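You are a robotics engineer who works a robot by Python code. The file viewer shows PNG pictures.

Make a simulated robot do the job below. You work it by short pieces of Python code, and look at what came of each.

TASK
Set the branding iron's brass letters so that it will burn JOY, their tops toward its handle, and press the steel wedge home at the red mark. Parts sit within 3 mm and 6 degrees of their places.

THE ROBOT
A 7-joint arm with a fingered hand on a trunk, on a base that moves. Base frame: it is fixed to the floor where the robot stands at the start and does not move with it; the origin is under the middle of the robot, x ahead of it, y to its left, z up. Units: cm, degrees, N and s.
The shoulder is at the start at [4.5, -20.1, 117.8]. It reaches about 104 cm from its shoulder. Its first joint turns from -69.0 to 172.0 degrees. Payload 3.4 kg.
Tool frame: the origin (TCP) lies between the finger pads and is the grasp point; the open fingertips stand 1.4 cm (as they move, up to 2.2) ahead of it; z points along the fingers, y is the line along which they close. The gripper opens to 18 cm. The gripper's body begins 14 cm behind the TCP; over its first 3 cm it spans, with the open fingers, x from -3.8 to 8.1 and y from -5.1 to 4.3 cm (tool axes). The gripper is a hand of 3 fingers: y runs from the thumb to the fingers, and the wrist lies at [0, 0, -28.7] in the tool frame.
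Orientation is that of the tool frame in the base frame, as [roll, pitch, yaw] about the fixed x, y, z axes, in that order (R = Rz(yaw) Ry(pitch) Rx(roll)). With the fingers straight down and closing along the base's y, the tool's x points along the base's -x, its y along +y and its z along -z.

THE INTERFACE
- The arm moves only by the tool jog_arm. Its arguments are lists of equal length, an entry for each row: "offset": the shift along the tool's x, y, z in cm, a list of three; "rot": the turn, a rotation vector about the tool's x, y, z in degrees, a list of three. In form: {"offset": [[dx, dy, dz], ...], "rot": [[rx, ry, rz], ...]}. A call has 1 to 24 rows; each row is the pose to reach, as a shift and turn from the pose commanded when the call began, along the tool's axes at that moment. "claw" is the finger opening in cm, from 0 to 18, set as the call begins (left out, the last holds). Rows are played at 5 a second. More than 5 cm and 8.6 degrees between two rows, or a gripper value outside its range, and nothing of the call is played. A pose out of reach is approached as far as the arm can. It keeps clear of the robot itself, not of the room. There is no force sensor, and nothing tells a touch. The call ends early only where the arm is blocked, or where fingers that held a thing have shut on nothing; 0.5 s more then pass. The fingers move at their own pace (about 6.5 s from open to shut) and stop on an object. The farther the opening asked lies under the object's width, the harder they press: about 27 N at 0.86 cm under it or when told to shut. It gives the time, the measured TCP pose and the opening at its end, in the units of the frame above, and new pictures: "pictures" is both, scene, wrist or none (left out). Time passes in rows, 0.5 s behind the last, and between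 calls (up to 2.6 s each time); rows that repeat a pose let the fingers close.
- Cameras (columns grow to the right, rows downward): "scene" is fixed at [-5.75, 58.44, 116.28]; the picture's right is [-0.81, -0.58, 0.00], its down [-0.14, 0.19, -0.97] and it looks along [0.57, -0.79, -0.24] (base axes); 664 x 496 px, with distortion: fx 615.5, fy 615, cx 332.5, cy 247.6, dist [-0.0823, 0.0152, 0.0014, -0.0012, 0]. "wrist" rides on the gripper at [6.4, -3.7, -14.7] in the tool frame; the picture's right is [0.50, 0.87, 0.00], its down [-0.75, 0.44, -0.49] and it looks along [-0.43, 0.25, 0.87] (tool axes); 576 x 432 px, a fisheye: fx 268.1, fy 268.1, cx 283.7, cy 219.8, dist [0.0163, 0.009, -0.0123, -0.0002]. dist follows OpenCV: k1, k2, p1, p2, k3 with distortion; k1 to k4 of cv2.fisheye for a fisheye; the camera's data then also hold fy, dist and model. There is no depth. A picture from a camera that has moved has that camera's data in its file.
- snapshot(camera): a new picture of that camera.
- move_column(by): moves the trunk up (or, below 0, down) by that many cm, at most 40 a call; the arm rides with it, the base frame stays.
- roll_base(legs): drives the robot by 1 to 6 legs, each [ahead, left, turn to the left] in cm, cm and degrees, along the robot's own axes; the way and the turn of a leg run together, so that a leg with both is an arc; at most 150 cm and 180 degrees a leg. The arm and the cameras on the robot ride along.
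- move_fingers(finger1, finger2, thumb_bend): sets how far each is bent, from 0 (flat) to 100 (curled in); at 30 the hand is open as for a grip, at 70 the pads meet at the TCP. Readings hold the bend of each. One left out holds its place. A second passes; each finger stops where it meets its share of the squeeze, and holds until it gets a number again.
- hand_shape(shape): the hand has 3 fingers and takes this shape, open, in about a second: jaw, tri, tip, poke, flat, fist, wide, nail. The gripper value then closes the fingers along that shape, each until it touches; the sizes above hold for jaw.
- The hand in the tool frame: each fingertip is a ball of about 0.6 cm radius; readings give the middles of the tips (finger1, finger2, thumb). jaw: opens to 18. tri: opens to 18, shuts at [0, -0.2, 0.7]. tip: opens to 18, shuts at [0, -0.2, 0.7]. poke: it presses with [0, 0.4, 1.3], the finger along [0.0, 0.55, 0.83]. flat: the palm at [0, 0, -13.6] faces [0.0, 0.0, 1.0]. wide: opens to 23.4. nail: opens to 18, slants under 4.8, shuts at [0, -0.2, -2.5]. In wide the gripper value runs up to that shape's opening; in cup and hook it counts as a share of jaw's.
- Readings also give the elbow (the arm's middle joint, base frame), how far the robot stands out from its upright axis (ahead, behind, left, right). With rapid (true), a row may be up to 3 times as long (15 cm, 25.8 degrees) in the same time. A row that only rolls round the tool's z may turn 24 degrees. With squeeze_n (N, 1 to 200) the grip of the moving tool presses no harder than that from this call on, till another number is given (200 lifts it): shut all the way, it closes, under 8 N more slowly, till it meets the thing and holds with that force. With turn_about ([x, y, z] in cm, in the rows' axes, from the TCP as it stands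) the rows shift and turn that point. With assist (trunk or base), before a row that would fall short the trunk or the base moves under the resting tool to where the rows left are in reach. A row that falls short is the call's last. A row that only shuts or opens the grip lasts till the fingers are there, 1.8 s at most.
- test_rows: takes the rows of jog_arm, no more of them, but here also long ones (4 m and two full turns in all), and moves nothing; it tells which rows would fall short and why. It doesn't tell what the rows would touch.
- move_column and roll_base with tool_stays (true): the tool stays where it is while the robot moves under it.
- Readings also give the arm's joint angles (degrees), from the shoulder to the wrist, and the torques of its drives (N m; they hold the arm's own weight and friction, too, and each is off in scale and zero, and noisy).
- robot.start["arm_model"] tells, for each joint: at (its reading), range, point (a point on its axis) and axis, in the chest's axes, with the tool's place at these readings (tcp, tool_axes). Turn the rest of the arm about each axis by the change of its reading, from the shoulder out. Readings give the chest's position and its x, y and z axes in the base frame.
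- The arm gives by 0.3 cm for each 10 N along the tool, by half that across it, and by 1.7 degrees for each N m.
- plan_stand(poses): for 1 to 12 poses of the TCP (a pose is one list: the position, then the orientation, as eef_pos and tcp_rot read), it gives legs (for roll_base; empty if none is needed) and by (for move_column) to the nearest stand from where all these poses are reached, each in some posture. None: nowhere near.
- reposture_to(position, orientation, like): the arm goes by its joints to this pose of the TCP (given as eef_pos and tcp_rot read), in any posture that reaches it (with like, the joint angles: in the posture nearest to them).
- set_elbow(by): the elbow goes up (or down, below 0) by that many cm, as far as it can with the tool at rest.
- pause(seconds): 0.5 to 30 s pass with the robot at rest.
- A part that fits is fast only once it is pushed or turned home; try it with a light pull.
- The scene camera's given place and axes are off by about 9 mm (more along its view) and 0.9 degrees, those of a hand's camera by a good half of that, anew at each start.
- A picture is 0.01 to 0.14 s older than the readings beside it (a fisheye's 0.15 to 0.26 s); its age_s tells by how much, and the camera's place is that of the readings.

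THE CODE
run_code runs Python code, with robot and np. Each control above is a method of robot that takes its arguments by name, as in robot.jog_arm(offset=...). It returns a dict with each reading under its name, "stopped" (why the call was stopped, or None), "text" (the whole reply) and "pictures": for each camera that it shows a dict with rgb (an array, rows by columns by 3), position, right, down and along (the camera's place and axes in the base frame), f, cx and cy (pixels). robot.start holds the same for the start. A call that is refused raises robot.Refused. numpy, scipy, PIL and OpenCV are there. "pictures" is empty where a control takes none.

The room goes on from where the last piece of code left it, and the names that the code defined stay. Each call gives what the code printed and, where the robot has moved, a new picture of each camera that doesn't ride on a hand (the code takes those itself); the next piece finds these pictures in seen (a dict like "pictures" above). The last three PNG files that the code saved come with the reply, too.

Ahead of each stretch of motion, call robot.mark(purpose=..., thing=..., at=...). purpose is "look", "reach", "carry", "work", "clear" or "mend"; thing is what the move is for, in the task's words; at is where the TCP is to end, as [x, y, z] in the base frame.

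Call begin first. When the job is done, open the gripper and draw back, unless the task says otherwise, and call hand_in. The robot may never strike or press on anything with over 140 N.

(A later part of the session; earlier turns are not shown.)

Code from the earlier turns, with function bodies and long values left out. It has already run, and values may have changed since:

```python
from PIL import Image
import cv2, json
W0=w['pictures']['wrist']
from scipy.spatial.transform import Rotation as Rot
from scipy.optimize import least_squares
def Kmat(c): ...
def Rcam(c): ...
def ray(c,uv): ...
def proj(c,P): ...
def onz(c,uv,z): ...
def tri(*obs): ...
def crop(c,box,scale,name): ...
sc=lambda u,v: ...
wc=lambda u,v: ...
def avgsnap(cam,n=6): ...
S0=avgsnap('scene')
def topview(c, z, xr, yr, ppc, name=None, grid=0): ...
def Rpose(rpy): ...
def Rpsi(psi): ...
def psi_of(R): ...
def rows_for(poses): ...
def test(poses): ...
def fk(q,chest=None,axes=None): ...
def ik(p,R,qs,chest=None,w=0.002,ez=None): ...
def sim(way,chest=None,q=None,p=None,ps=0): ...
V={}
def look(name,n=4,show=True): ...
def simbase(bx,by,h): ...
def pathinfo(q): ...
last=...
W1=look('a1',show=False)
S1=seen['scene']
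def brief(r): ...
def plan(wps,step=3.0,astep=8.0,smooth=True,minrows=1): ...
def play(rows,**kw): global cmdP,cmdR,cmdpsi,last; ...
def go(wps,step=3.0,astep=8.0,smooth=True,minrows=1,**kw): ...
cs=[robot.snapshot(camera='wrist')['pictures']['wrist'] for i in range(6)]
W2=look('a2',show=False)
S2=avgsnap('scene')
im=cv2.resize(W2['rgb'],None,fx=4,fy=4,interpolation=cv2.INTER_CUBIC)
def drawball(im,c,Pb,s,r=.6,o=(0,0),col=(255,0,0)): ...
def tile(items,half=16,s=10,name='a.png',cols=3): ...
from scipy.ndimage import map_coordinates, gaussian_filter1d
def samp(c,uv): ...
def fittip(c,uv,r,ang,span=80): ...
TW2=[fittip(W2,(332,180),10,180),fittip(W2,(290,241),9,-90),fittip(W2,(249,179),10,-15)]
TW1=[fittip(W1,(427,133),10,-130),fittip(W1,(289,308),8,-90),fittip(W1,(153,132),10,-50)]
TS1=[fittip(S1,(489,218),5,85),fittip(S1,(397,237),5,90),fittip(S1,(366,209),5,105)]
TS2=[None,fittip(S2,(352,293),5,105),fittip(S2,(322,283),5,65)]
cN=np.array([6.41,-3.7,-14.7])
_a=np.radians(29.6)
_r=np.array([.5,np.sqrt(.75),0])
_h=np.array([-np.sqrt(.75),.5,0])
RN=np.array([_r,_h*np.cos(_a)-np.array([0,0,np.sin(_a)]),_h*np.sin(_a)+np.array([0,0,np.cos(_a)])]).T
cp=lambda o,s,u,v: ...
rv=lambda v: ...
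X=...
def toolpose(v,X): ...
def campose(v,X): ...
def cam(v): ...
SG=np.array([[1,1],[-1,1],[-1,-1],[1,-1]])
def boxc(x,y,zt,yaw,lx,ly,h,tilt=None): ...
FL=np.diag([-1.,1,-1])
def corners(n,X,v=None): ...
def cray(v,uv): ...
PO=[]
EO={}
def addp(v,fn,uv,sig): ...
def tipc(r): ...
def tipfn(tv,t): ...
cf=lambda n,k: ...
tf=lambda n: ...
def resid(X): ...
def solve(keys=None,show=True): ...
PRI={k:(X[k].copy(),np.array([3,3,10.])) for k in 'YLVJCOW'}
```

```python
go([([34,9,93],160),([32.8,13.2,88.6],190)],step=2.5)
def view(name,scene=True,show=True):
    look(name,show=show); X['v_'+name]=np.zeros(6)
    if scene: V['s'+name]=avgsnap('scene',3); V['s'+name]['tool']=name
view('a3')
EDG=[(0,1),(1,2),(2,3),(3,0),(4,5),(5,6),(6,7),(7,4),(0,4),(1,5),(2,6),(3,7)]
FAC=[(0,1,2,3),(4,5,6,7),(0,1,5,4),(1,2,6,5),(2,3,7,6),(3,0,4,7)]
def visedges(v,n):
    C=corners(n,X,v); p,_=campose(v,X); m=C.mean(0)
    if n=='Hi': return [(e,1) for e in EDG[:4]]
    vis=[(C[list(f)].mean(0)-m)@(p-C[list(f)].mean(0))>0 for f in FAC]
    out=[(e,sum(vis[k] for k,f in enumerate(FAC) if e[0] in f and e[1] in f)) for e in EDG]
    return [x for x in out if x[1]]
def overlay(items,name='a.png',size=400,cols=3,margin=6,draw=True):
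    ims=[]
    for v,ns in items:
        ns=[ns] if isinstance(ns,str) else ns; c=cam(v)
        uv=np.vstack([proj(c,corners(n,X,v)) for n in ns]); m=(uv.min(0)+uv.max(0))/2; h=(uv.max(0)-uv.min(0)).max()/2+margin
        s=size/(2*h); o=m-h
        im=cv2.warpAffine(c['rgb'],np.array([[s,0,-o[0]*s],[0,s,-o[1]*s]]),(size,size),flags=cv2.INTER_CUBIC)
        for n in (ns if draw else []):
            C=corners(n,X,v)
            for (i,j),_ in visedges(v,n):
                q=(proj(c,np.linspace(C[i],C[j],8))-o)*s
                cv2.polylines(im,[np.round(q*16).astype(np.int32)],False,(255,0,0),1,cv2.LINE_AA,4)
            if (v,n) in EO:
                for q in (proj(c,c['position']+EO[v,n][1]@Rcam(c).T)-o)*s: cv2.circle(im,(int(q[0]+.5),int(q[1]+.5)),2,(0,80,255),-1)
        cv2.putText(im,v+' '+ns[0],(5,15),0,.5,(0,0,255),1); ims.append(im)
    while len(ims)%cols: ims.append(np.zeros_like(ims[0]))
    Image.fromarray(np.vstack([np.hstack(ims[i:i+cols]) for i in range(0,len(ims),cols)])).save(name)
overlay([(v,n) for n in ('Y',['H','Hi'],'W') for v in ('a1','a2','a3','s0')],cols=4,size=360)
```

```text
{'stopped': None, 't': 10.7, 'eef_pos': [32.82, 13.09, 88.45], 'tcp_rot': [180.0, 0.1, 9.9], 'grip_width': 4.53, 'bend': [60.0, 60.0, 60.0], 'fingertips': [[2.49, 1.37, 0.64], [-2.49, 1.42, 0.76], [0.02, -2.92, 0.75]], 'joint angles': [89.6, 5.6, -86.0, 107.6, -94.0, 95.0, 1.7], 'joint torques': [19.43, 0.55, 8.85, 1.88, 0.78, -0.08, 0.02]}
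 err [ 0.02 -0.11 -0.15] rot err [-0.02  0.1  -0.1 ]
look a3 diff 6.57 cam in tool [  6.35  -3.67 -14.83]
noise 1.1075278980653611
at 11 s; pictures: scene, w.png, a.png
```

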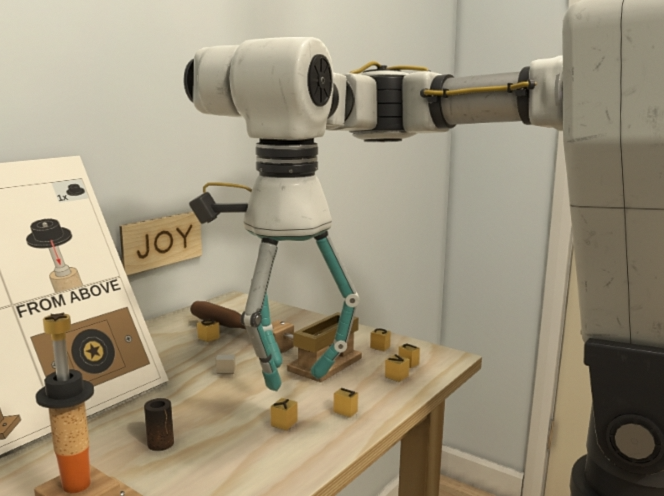

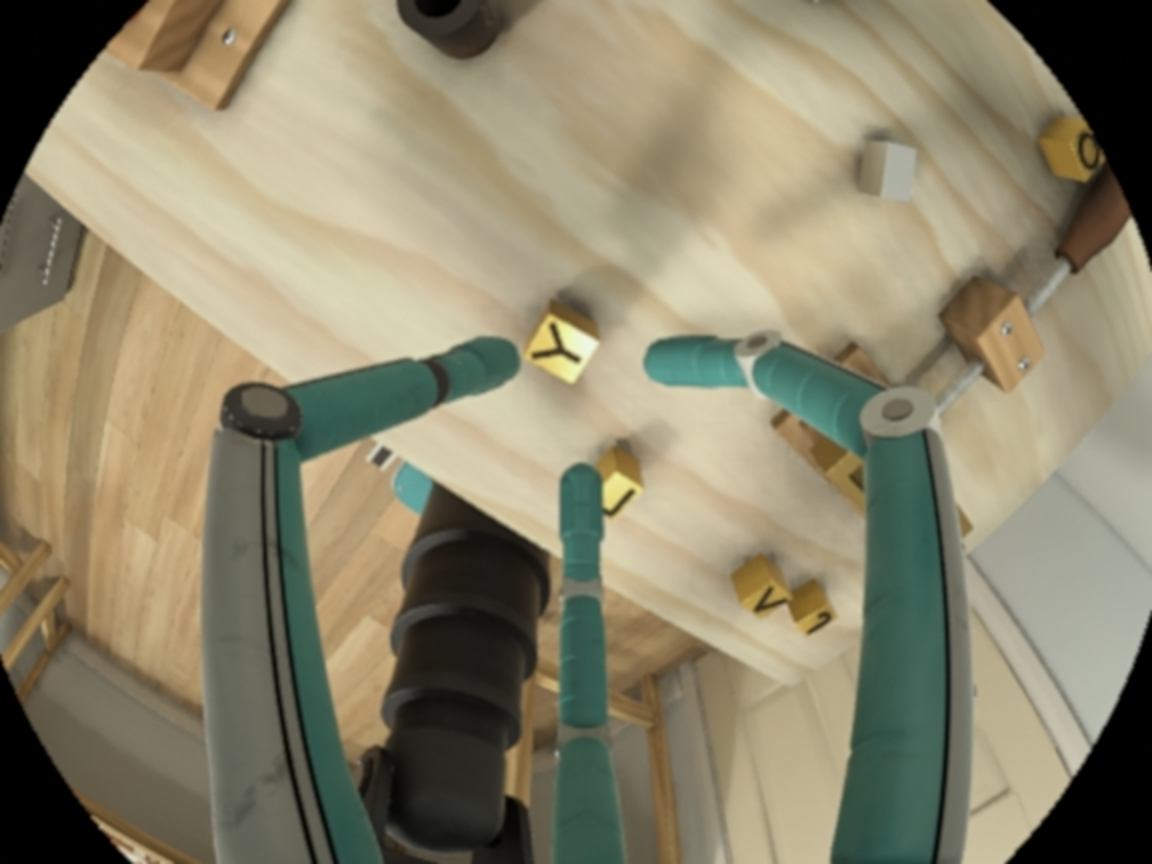

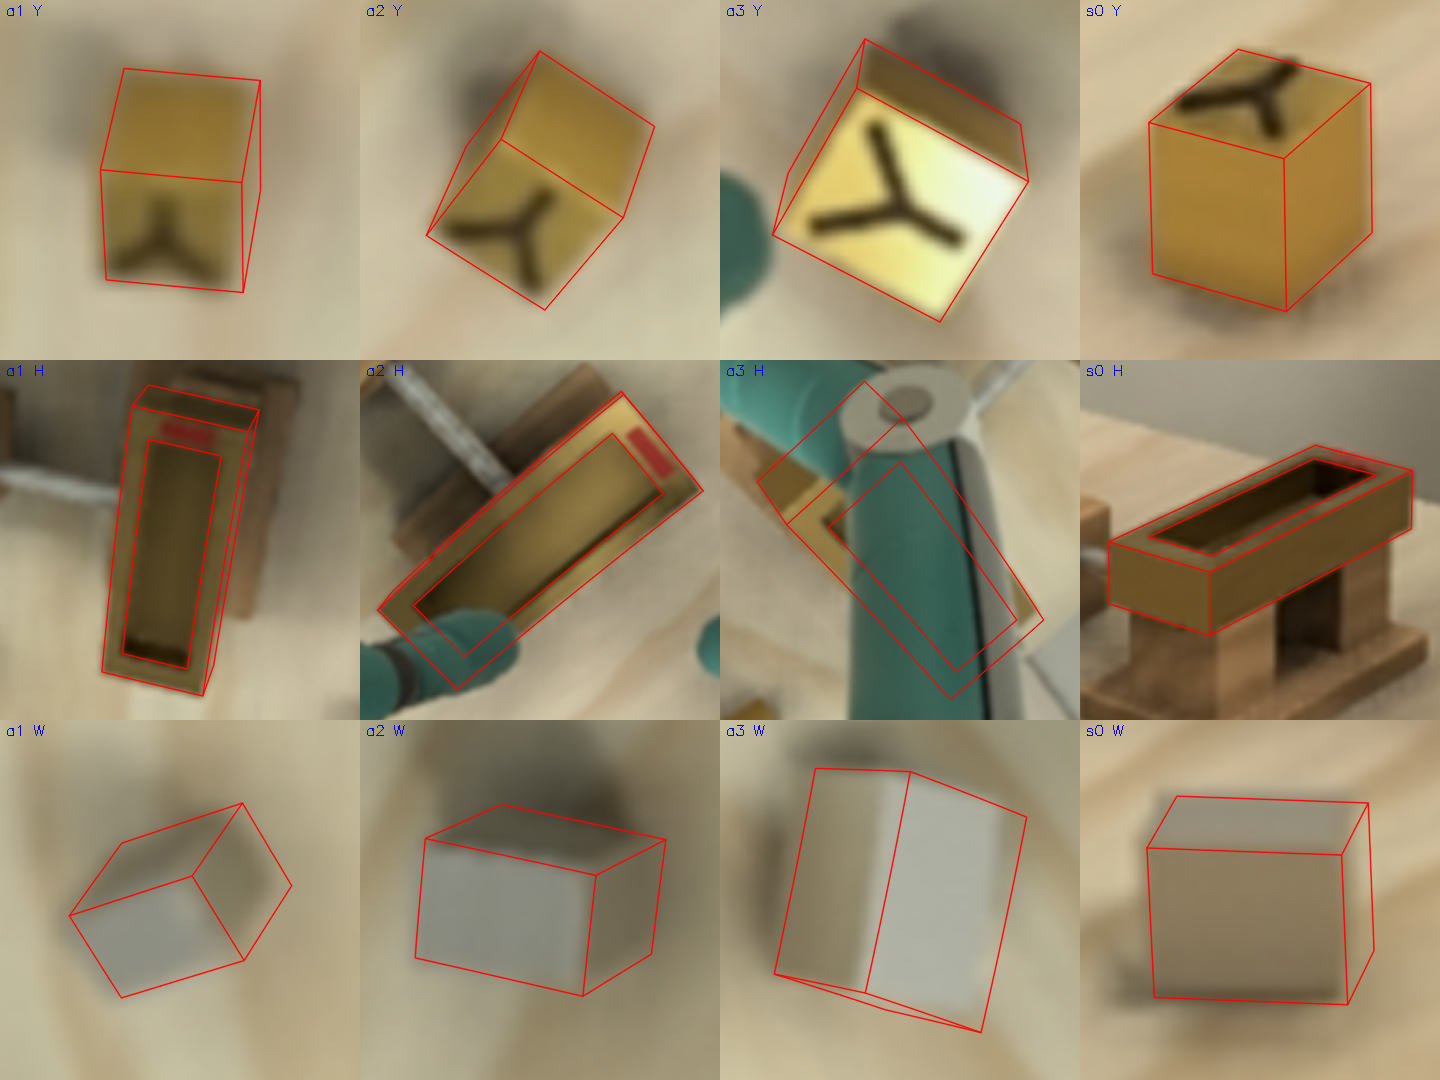

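```python
def edges(v,n,w=2.5,sig=.6,skip=(),thr=3.0):
    c=cam(v); C=corners(n,X,v); ij=[]; UV=[]; VE=visedges(v,n)
    allp={e:proj(c,np.linspace(C[e[0]],C[e[1]],60)) for e,_ in VE}
    for e,k in VE:
        if e in skip: continue
        Lpx=np.linalg.norm(allp[e][0]-allp[e][-1])
        if Lpx<7: continue
        m=int(min(10,max(2,Lpx/4))); ts=np.linspace(3/Lpx,1-3/Lpx,m)
        for t_ in ts:
            a=proj(c,C[e[0]]+(C[e[1]]-C[e[0]])*t_); b=proj(c,C[e[0]]+(C[e[1]]-C[e[0]])*(t_+.01)); T=(b-a)/np.linalg.norm(b-a); N=np.array([-T[1],T[0]])
            if min([np.linalg.norm(q-a,axis=1).min() for e2,q in allp.items() if e2!=e])<2.2: continue
            if not(4<a[0]<c['rgb'].shape[1]-5 and 4<a[1]<c['rgb'].shape[0]-5): continue
            t=np.arange(-w-1.5,w+1.51,.1); I=np.mean([samp(c,a+T*o+np.outer(t,N)) for o in (-1,0,1)],0)
            if ((I[:,1]-I[:,0])>8).any(): continue
            if n[0] not in 'HW' and min(e)<4 and max(e)<4 and (I[:,0]<75).any() and (I[:,0].min()<.7*np.median(I[:,0])) and '_' not in n: continue
            g=np.linalg.norm(gaussian_filter1d(I,5,axis=0,order=1),axis=1)*10; g=g[15:-15]; t=t[15:-15]; j=g.argmax()
            if j in (0,len(g)-1) or g[j]<thr: continue
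            ij.append(e); UV.append(a+N*t[j])
    if len(ij)>1: EO[v,n]=(np.array(ij),cray(v,np.array(UV)),sig)
    else: EO.pop((v,n),None)
    return len(ij)
PO=[p for p in PO if not(p[3]==1.5 and 'tf' in p[1].__qualname__)]
print(len(PO)); PO=PO[:28]
X['W']=np.array([46.65,9.1,35.])
prs=[(v,n) for v in ('a1','a2','s0') for n in ('H','Hi','Y','L','C','W','J')]+[('a1','V'),('s0','V'),('a2','O'),('s0','O')]+[('a3',n) for n in 'YLVJW']
for it,w in enumerate((3,2.5,1.8)):
    for v,n in prs: edges(v,n,w)
    solve(show=(it==2))
overlay([(v,n) for n in ('Y','J','W') for v in ('a1','a2','a3','s0')],cols=4,size=360)
overlay([(v,['H','Hi']) for v in ('a1','a2','s0')]+[('a2','O')],cols=2,size=700,name='b.png')
```

```text
46
rms 0.59 712
wc [-0.29 -0.3   0.26 -0.05  0.04  0.35] +- [0.06 0.06 0.07 0.14 0.12 0.18]
sc [ 0.16 -0.58 -0.6  -0.01  0.63  0.66] +- [0.27 0.22 0.18 0.11 0.11 0.2 ]
zt [82.11] +- [0.08]
Ld [2.14 1.92 2.3 ] +- [0.02 0.02 0.03]
Wd [2.22 1.39 1.95] +- [0.04 0.03 0.04]
H [38.07 -0.41 87.58  0.05  3.36  9.19  2.24  7.47  1.12  1.74] +- [0.05 0.05 0.07 0.24 0.03 0.04 0.02 0.04 0.1  0.03]
Y [32.82 13.98 98.65] +- [0.06 0.06 1.01]
L [29.16  7.84  6.38] +- [0.05 0.05 1.23]
V [29.12 -2.85 -4.18] +- [0.05 0.06 1.8 ]
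J [ 29.85  -6.92 168.92] +- [0.06 0.05 1.58]
C [35.59 -9.34  5.93] +- [0.06 0.06 1.36]
O [ 56.6    2.63 -12.02] +- [0.12 0.1  2.83]
W [46.71  8.95 37.37] +- [0.08 0.07 1.13]
v_a1 [ 0.05  0.09 -0.01 -0.04 -0.03  0.07] +- [0.05 0.05 0.05 0.08 0.08 0.07]
v_a2 [-0.09 -0.14 -0.   -0.    0.03 -0.08] +- [0.04 0.04 0.04 0.08 0.08 0.07]
v_a3 [-0.03 -0.01  0.09  0.01 -0.05 -0.11] +- [0.05 0.05 0.05 0.08 0.08 0.07]
at 11 s; pictures: a.png, b.png
```

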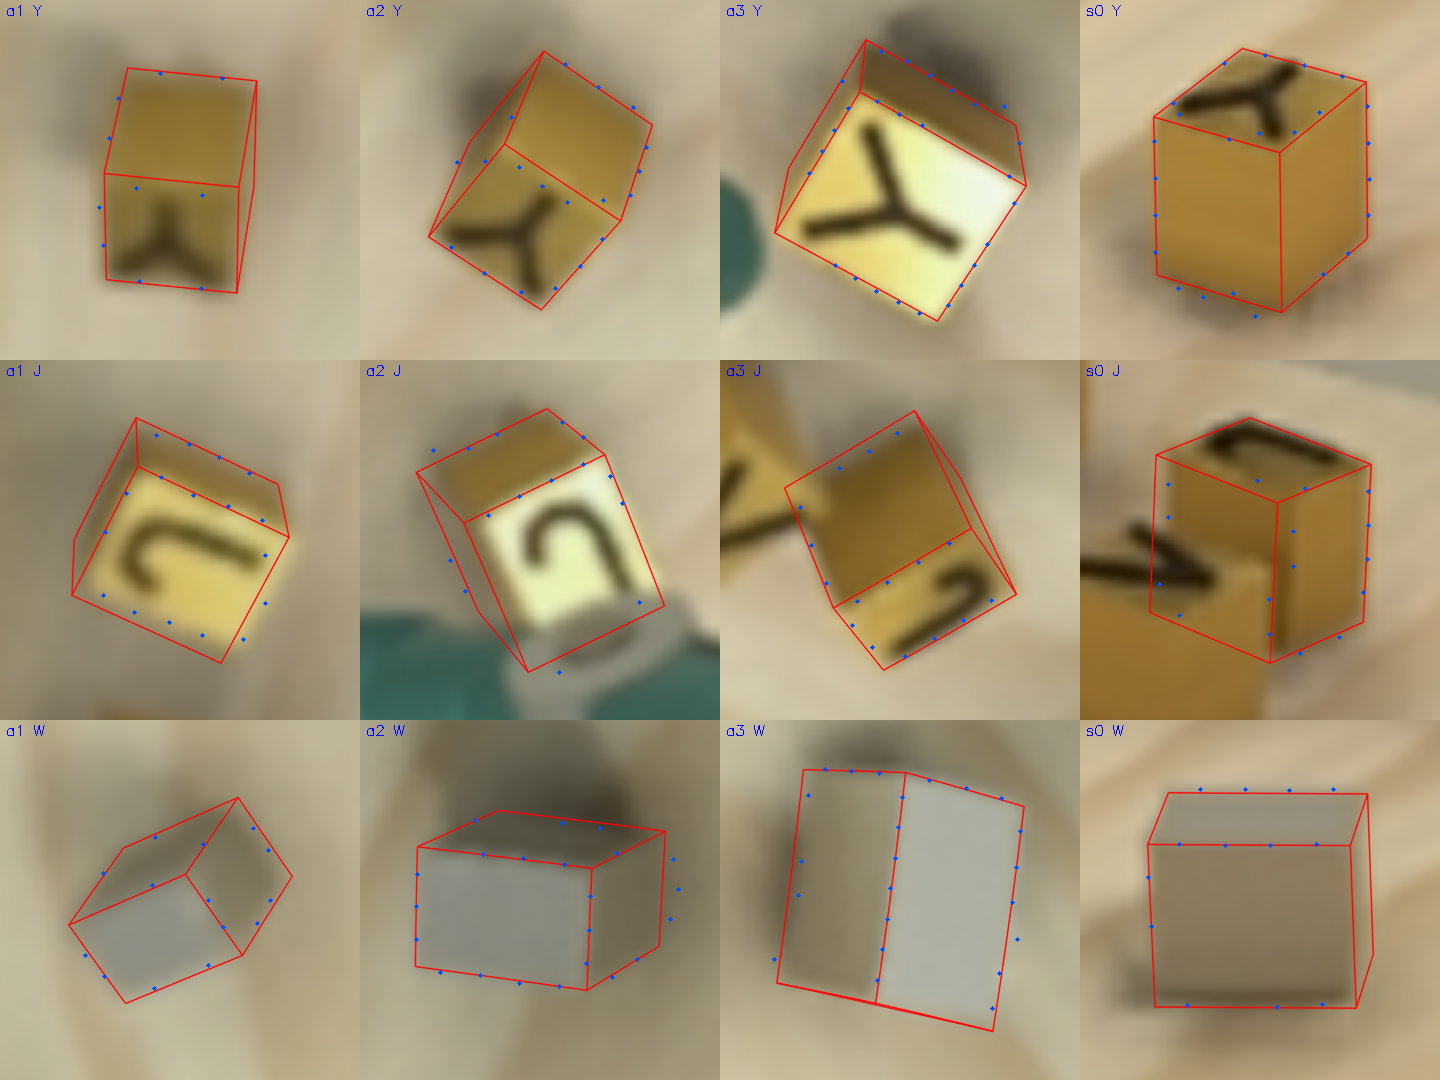

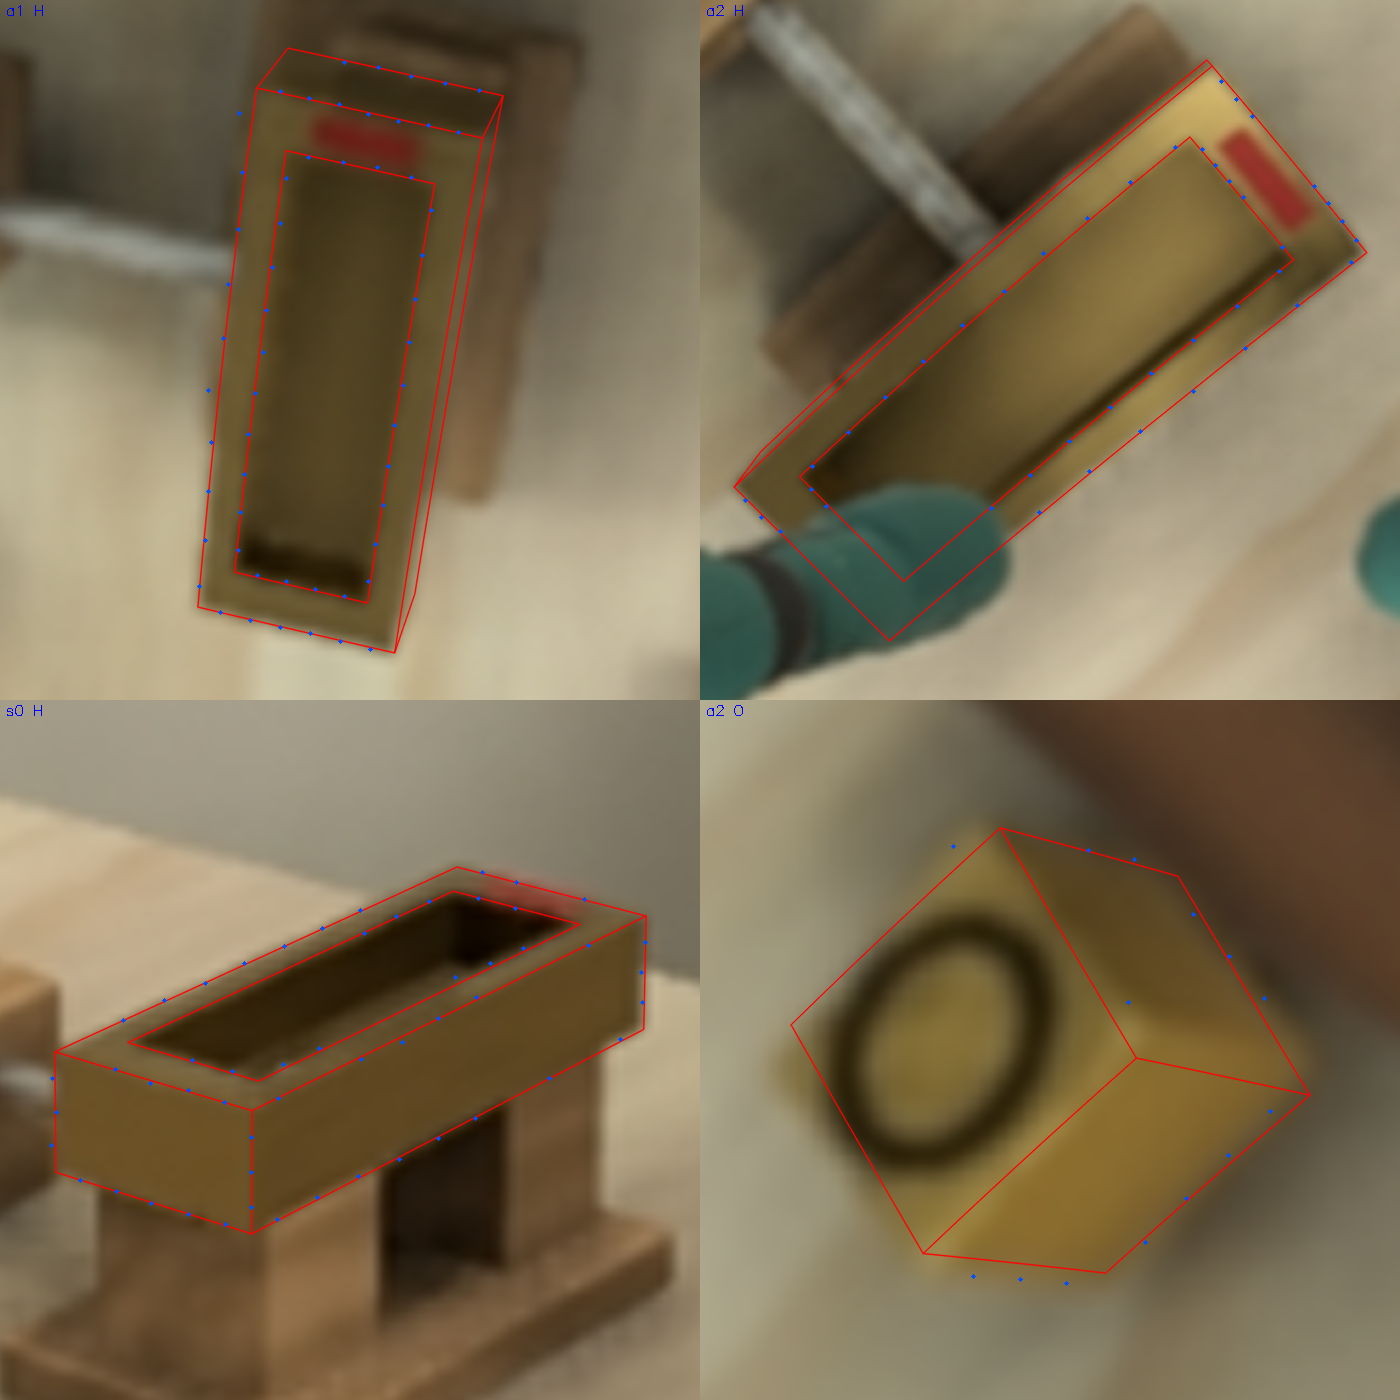

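```python
for k,w_ in dict(Y=1.95,L=1.8,V=2.0,J=1.7,C=2.0,O=2.1).items(): X['w'+k]=np.array([w_]); PRI['w'+k]=(np.array([w_]),.3)
def dims(n,X):
    return X['Wd'] if n[0]=='W' else np.array([X['Ld'][0],X['w'+n[0]][0],X['Ld'][2]])
def corners(n,X,v=None):
    H=X['H']
    if n=='H': return boxc(*H[:6],H[9])
    if n=='Hi': return boxc(*H[:4],*H[6:9])
    d=dims(n,X); p=X[n]
    if '_h' in n:
        P_,R_=toolpose(V[v].get('tool',v),X); return boxc(p[0],p[1],p[2],p[3],*d,tilt=p[4:6])@(R_@FL).T+P_
    if '_s' in n: return boxc(p[0],p[1],p[3],p[2],*d)
    return boxc(p[0],p[1],X['zt'][0]+d[2],p[2],*d)
X['O']=np.array([56.6,2.75,78.]); PRI['O']=(X['O'].copy(),np.array([3,3,10.]))
prs.remove(('s0','J')); EO.pop(('s0','J'))
for it,w in enumerate((2.5,2,1.6)):
    for v,n in prs: edges(v,n,w)
    solve(show=(it==2))
overlay([(v,n) for n in ('Y','J','O') for v in ('a1','a2','a3','s0')],cols=4,size=360)
a=topview(cam('a2'),84.5,(52,62),(-4,7),50,None,1); b=topview(cam('s0'),84.5,(52,62),(-4,7),50,None,1)
Image.fromarray(np.hstack([a,b])).save('b.png')
crop(V['sa3'],(230,300,370,440),8,'c.png')
```

```text
rms 0.48 717
wc [-0.27 -0.29  0.26  0.01 -0.02  0.31] +- [0.06 0.06 0.07 0.13 0.11 0.18]
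sc [ 0.21 -0.51 -0.76 -0.12  0.58  0.6 ] +- [0.27 0.22 0.18 0.11 0.11 0.2 ]
zt [82.14] +- [0.08]
Ld [2.14 2.   2.25] +- [0.02 0.2  0.02]
Wd [2.23 1.38 1.93] +- [0.04 0.03 0.04]
H [38.07 -0.41 87.58  0.08  3.36  9.19  2.23  7.47  1.11  1.74] +- [0.05 0.05 0.07 0.24 0.03 0.04 0.02 0.04 0.1  0.03]
Y [32.82 13.98 99.03] +- [0.06 0.06 0.99]
L [29.13  8.04  4.87] +- [0.05 0.05 1.21]
V [29.14 -2.89 -4.28] +- [0.05 0.05 1.39]
J [ 29.84  -7.03 170.36] +- [0.06 0.05 1.77]
C [35.6  -9.35  5.99] +- [0.06 0.06 1.25]
O [56.65  2.73 85.54] +- [0.11 0.1  1.44]
W [46.71  8.97 37.56] +- [0.07 0.07 1.12]
v_a1 [ 0.05  0.08 -0.02 -0.06 -0.04  0.08] +- [0.05 0.05 0.05 0.08 0.08 0.07]
v_a2 [-0.09 -0.13 -0.01  0.01  0.02 -0.09] +- [0.04 0.04 0.04 0.08 0.08 0.07]
v_a3 [-0.02 -0.    0.11 -0.01 -0.04 -0.12] +- [0.05 0.05 0.05 0.08 0.08 0.07]
wY [1.94] +- [0.02]
wL [1.53] +- [0.03]
wV [2.1] +- [0.05]
wJ [1.68] +- [0.03]
wC [1.84] +- [0.04]
wO [2.16] +- [0.06]
at 11 s; pictures: a.png, b.png, c.png
```

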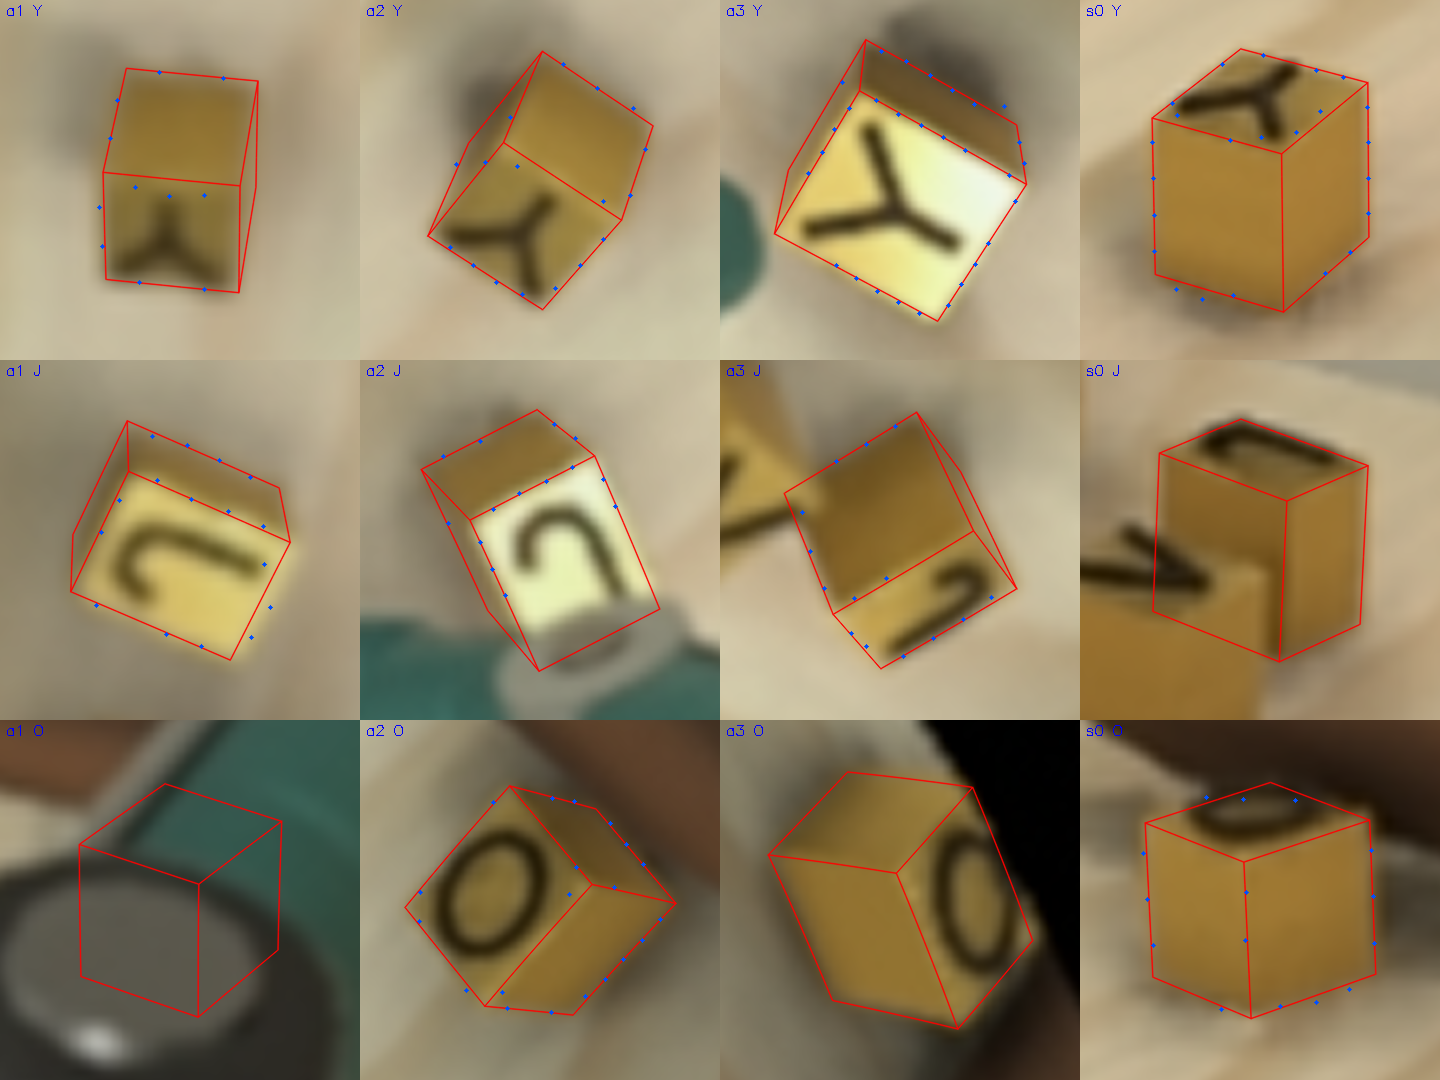

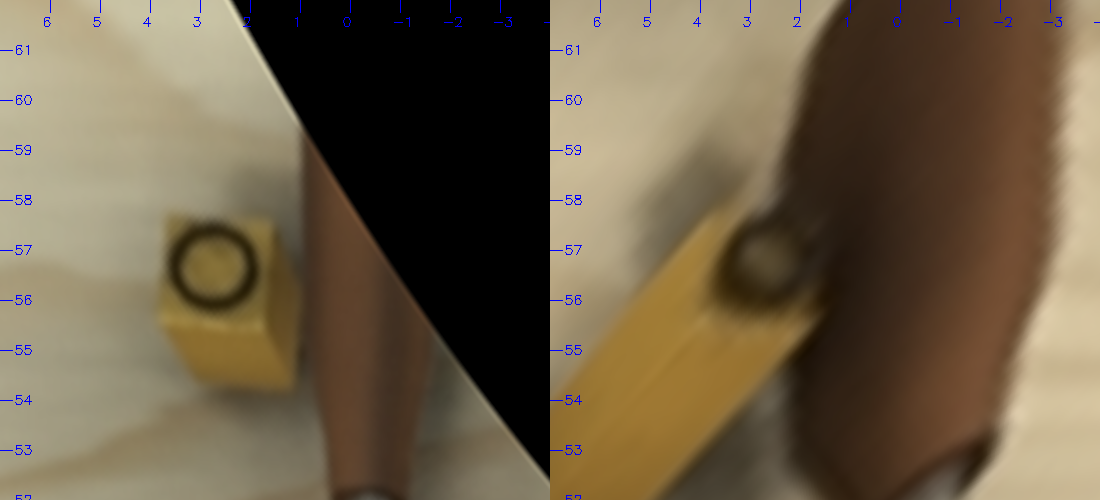

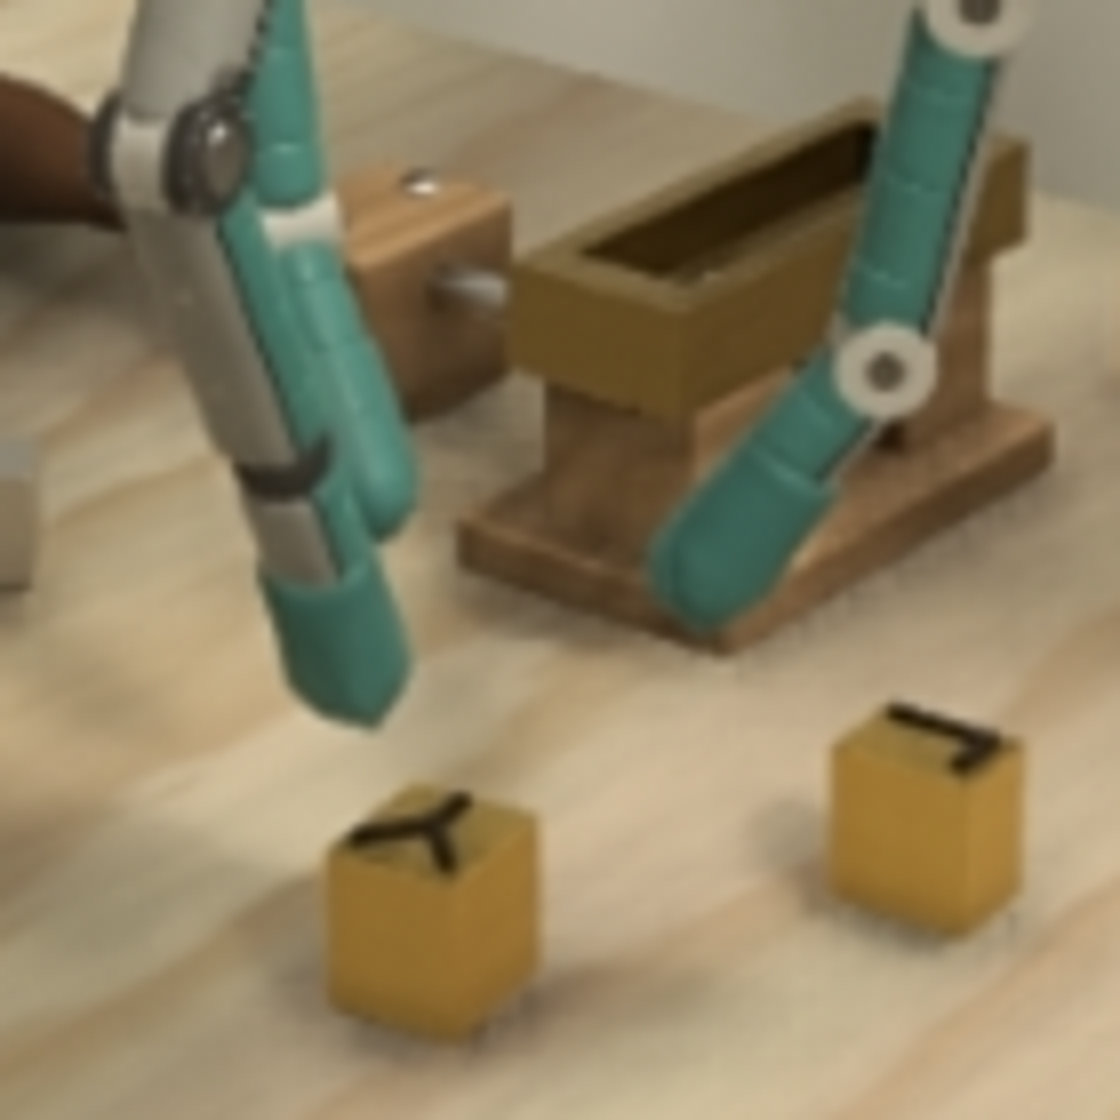

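```python
def fingers(**kw):
    global last
    last=robot.move_fingers(**kw); brief(last); return last
fingers(finger1=69,finger2=69,thumb_bend=55)
def gp(n,off,z,yaw=None):
    x,y,a=X[n][:3]; a=a if yaw is None else yaw; u=np.array([np.cos(np.radians(a)),np.sin(np.radians(a))])
    return ([x-off*u[0],y-off*u[1],z],a+90)
go([gp('Y',1.8,86.2),gp('Y',1.7,84.9),gp('Y',1.36,84.55)],step=1.0,squeeze_n=12)
view('y1')
overlay([('y1','Y'),('sy1','Y')],size=700,cols=2,margin=30)
```

```text
{'stopped': None, 't': 11.6, 'eef_pos': [32.81, 13.13, 88.42], 'tcp_rot': [-179.9, 0.1, 9.9], 'grip_width': 2.98, 'bend': [69.0, 69.0, 55.0], 'fingertips': [[0.78, 0.51, 0.69], [-0.7, 0.42, 0.74], [0.0, -4.0, 0.73]], 'joint angles': [89.6, 5.6, -86.0, 107.6, -94.1, 94.9, 1.8], 'joint torques': [20.13, 0.79, 9.08, 1.62, 0.85, 0.0, 0.01]}
 err [ 0.01 -0.07 -0.18] rot err [ 0.08  0.12 -0.1 ]
{'stopped': None, 't': 13.3, 'eef_pos': [32.89, 12.55, 84.51], 'tcp_rot': [-179.9, 0.2, 9.3], 'grip_width': 2.99, 'bend': [69.0, 69.0, 55.0], 'fingertips': [[0.69, 0.31, 0.79], [-0.7, 0.42, 0.74], [0.0, -4.0, 0.73]], 'joint angles': [86.6, 6.8, -89.2, 107.8, -97.8, 92.4, 1.4], 'joint torques': [19.62, -0.24, 8.81, 1.87, 0.77, -0.05, 0.03]}
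 err [-0.14 -0.09 -0.04] rot err [0.07 0.21 0.27]
look y1 diff 11.74 cam in tool [  6.48  -3.7  -14.84]
noise 1.1073881659031795
at 13 s; pictures: scene, w.png, a.png
```

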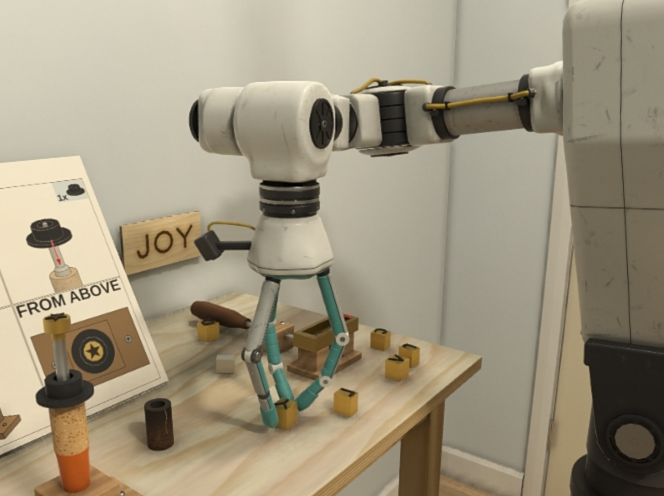

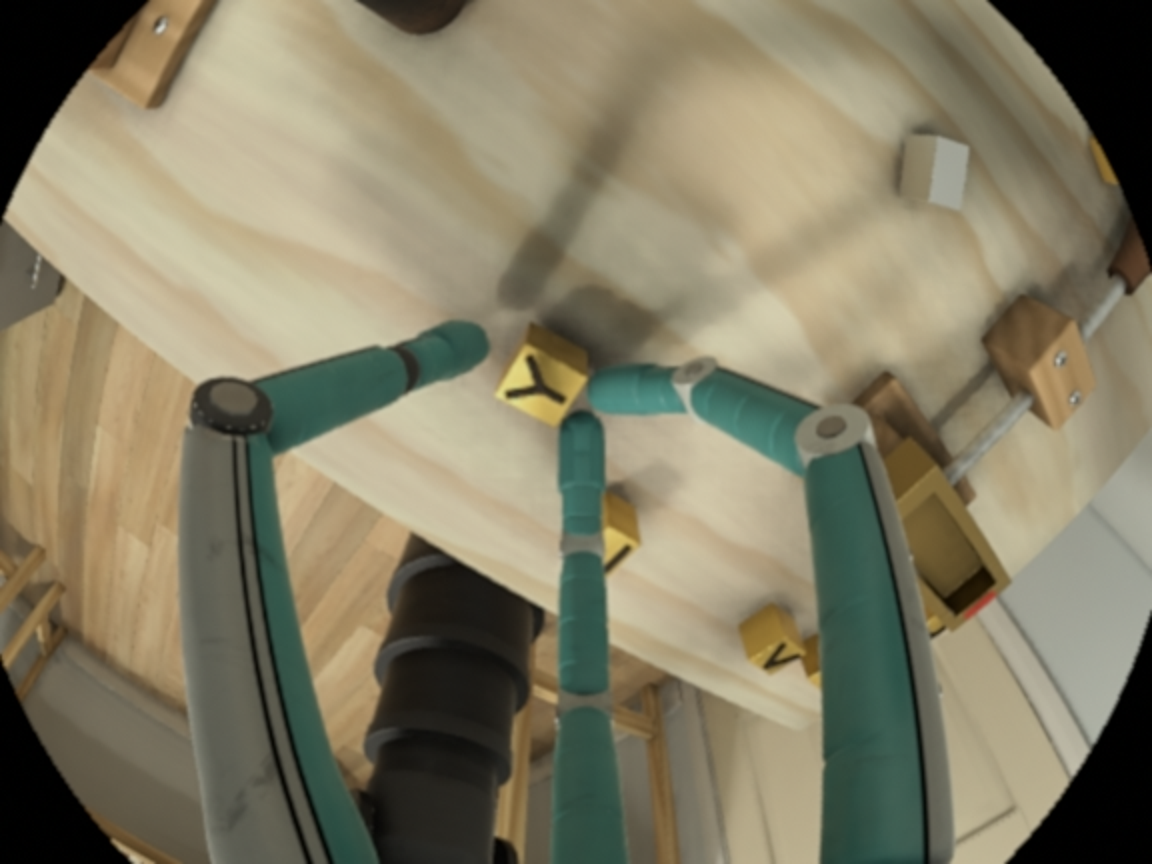

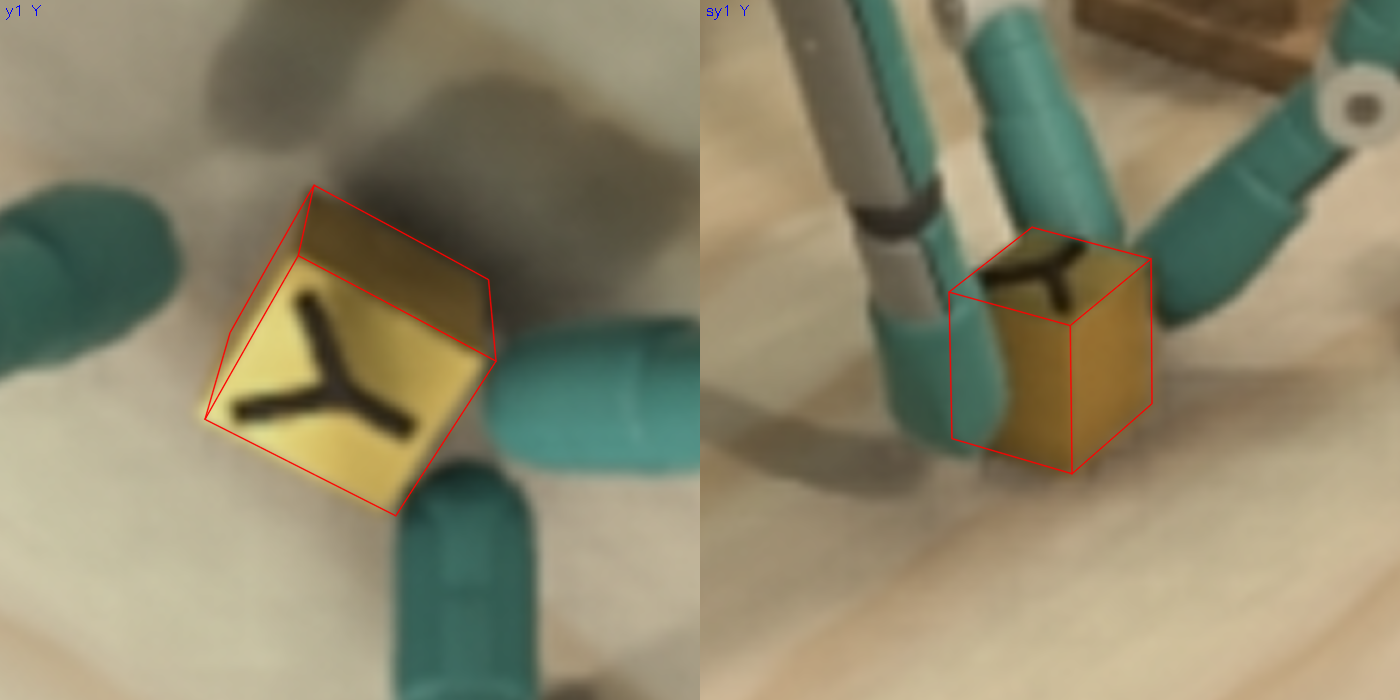

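```python
def intool(n,v):
    C=corners(n,X,v); P_,R_=toolpose(v,X); U=R_@FL; T=(C-P_)@U; m=T[:4].mean(0); d=T[0]-T[1]
    return np.r_[m,np.degrees(np.arctan2(d[1],d[0])),0,0]
for it,w in enumerate((3,2)):
    for n in ('Y','W','V'): edges('y1',n,w)
    solve(['v_y1'],show=(it==1))
print(intool('Y','y1'))
fingers(thumb_bend=63)
view('y2')
X['Y_h2']=intool('Y','y1')
def fitheld(n,v,ws=(4,2.5,1.6),skip=()):
    PRI[n]=(X[n].copy(),np.array([.5,.5,.1,5,3,3]))
    for w in ws:
        edges(v,n,w,skip=skip); solve([n],show=(w==ws[-1]))
fitheld('Y_h2','y2')
overlay([('y2','Y_h2'),('sy2','Y_h2')],size=700,cols=2,margin=30)
```

```text
rms 0.51 815
v_y1 [ 0.11 -0.02  0.17  0.02 -0.06  0.34] +- [0.01 0.01 0.02 0.07 0.07 0.05]
[ -0.06  -1.46  -0.29 -90.62   0.     0.  ]
{'stopped': None, 't': 14.6, 'eef_pos': [32.91, 12.55, 84.53], 'tcp_rot': [-179.9, 0.2, 9.3], 'grip_width': 1.61, 'bend': [68.0, 68.0, 63.0], 'fingertips': [[0.78, 0.77, 0.68], [-0.72, 0.71, 0.81], [0.01, -2.34, 0.7]], 'joint angles': [86.6, 6.8, -89.1, 107.8, -97.8, 92.4, 1.4], 'joint torques': [20.04, 0.26, 8.73, 2.16, 0.83, 0.07, 0.05]}
 err [-0.12 -0.09 -0.02] rot err [0.07 0.21 0.27]
look y2 diff 3.48 cam in tool [  6.47  -3.69 -14.84]
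noise 1.107507846958691
rms 0.51 852
Y_h2 [ -0.1   -1.59  -0.27 -91.95  -0.01   0.28] +- [0.04 0.04 0.09 1.57 2.88 0.67]
at 15 s; pictures: scene, w.png, a.png
```

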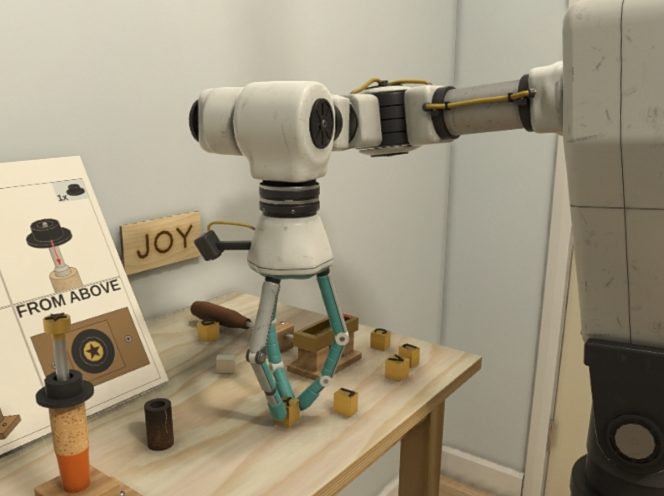

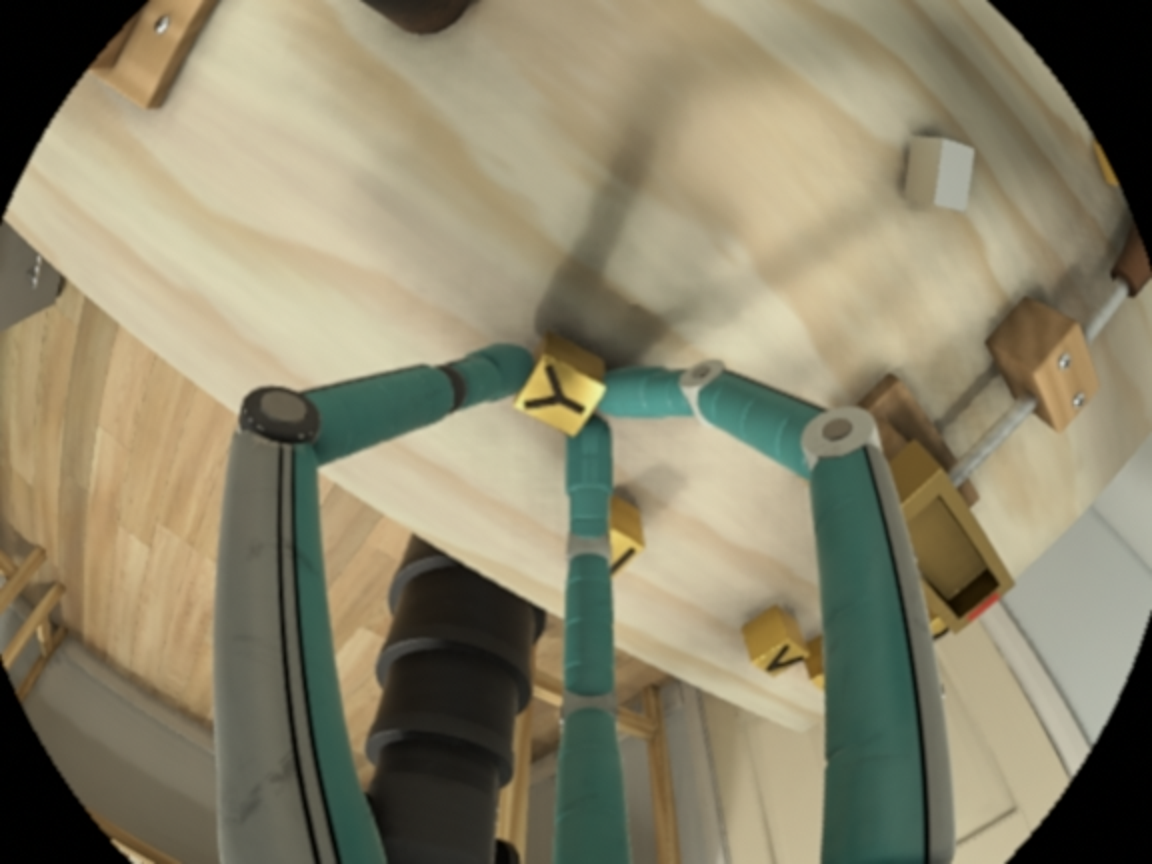

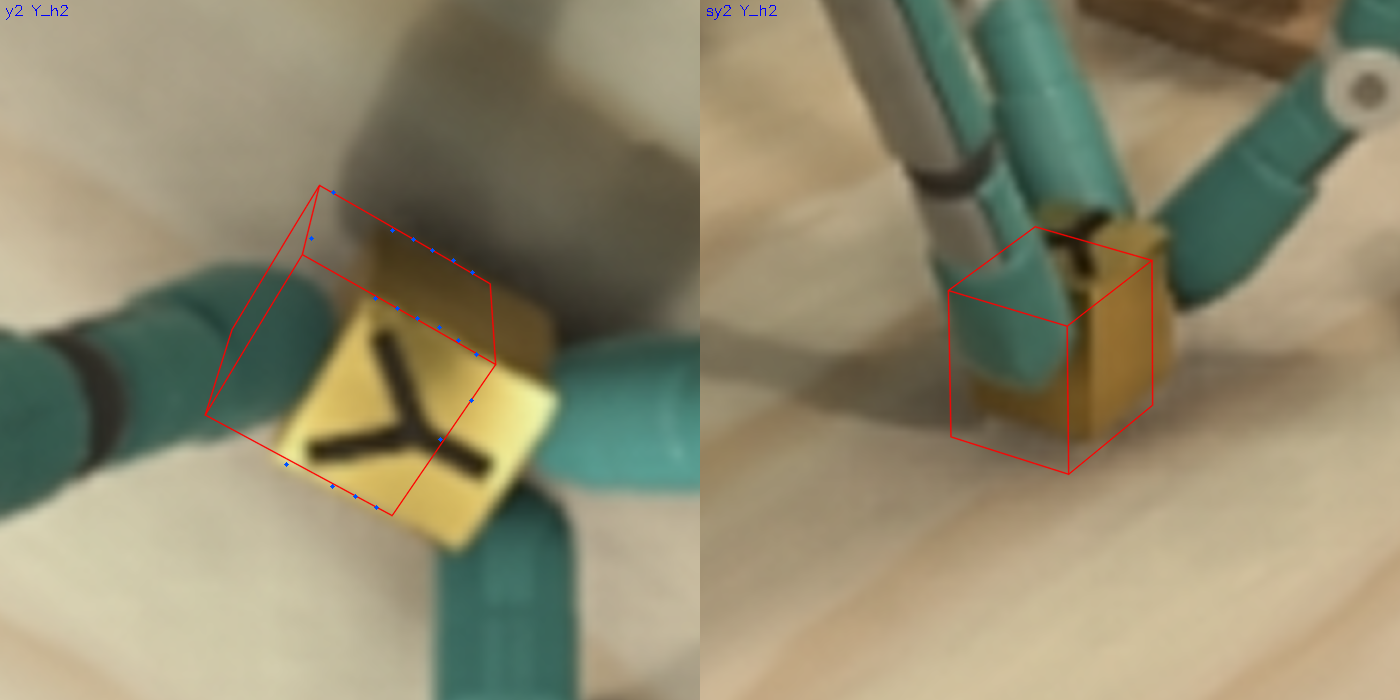

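```python
def flow(a,b,pts,h=14):
    A=cv2.cvtColor(a['rgb'],cv2.COLOR_RGB2GRAY).astype(np.float32); B=cv2.cvtColor(b['rgb'],cv2.COLOR_RGB2GRAY).astype(np.float32)
    for n,(u,v) in pts.items():
        M=np.float32([[1,0,u-h],[0,1,v-h]])
        try:
            cc,M=cv2.findTransformECC(A[v-h:v+h,u-h:u+h],B,M,cv2.MOTION_TRANSLATION,(3,60,1e-5),None,1); print(n,M[:,2]-[u-h,v-h],round(cc,3))
        except Exception as e: print(n,'fail')
pts=dict(wedge=(467,86),screw=(80,20),clamp=(531,188),holder=(490,295),V=(386,320),trunk=(205,300),trunk2=(186,370),floor=(50,220),f1base=(470,410),corner=(402,362))
flow(V['y1'],V['y2'],pts)
look('y2b',show=False); flow(V['y2'],V['y2b'],pts)
flow(V['sy1'],V['sy2'],dict(cam=(208,245),palm=(252,268),wrist=(195,95),arm=(470,112),chest=(580,340),holder=(350,325),O=(207,330)))
```

```text
wedge [2.7  1.14] 0.997
screw [ 0.65 -0.23] 0.997
clamp [1.97 1.24] 0.99
holder [1.59 1.27] 0.997
V [1.63 1.13] 0.992
trunk [0.67 0.72] 0.999
trunk2 [1.48 0.11] 0.983
floor [0.2  0.68] 0.997
f1base [0.39 0.45] 0.999
corner [1.36 0.88] 0.999
look y2b diff 7.32 cam in tool [  6.47  -3.69 -14.84]
wedge [-0.   -0.02] 0.999
screw [ 0. -0.] 1.0
clamp [-0.  0.] 0.999
holder [ 0.   -0.01] 1.0
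V [0.01 0.  ] 1.0
trunk [ 0.01 -0.01] 1.0
trunk2 [0.   0.01] 1.0
floor [-0.01 -0.01] 0.999
f1base [ 0. -0.] 1.0
corner [-0.01  0.01] 1.0
cam [-0.14 -0.14] 0.999
palm [-0.15 -0.09] 0.997
wrist [-0.03 -0.06] 1.0
arm [-0.04  0.02] 0.999
chest [0.02 0.05] 1.0
holder [-0.21 -0.07] 0.995
O [0.   0.01] 1.0
at 15 s; pictures: none, as the robot has not moved
```

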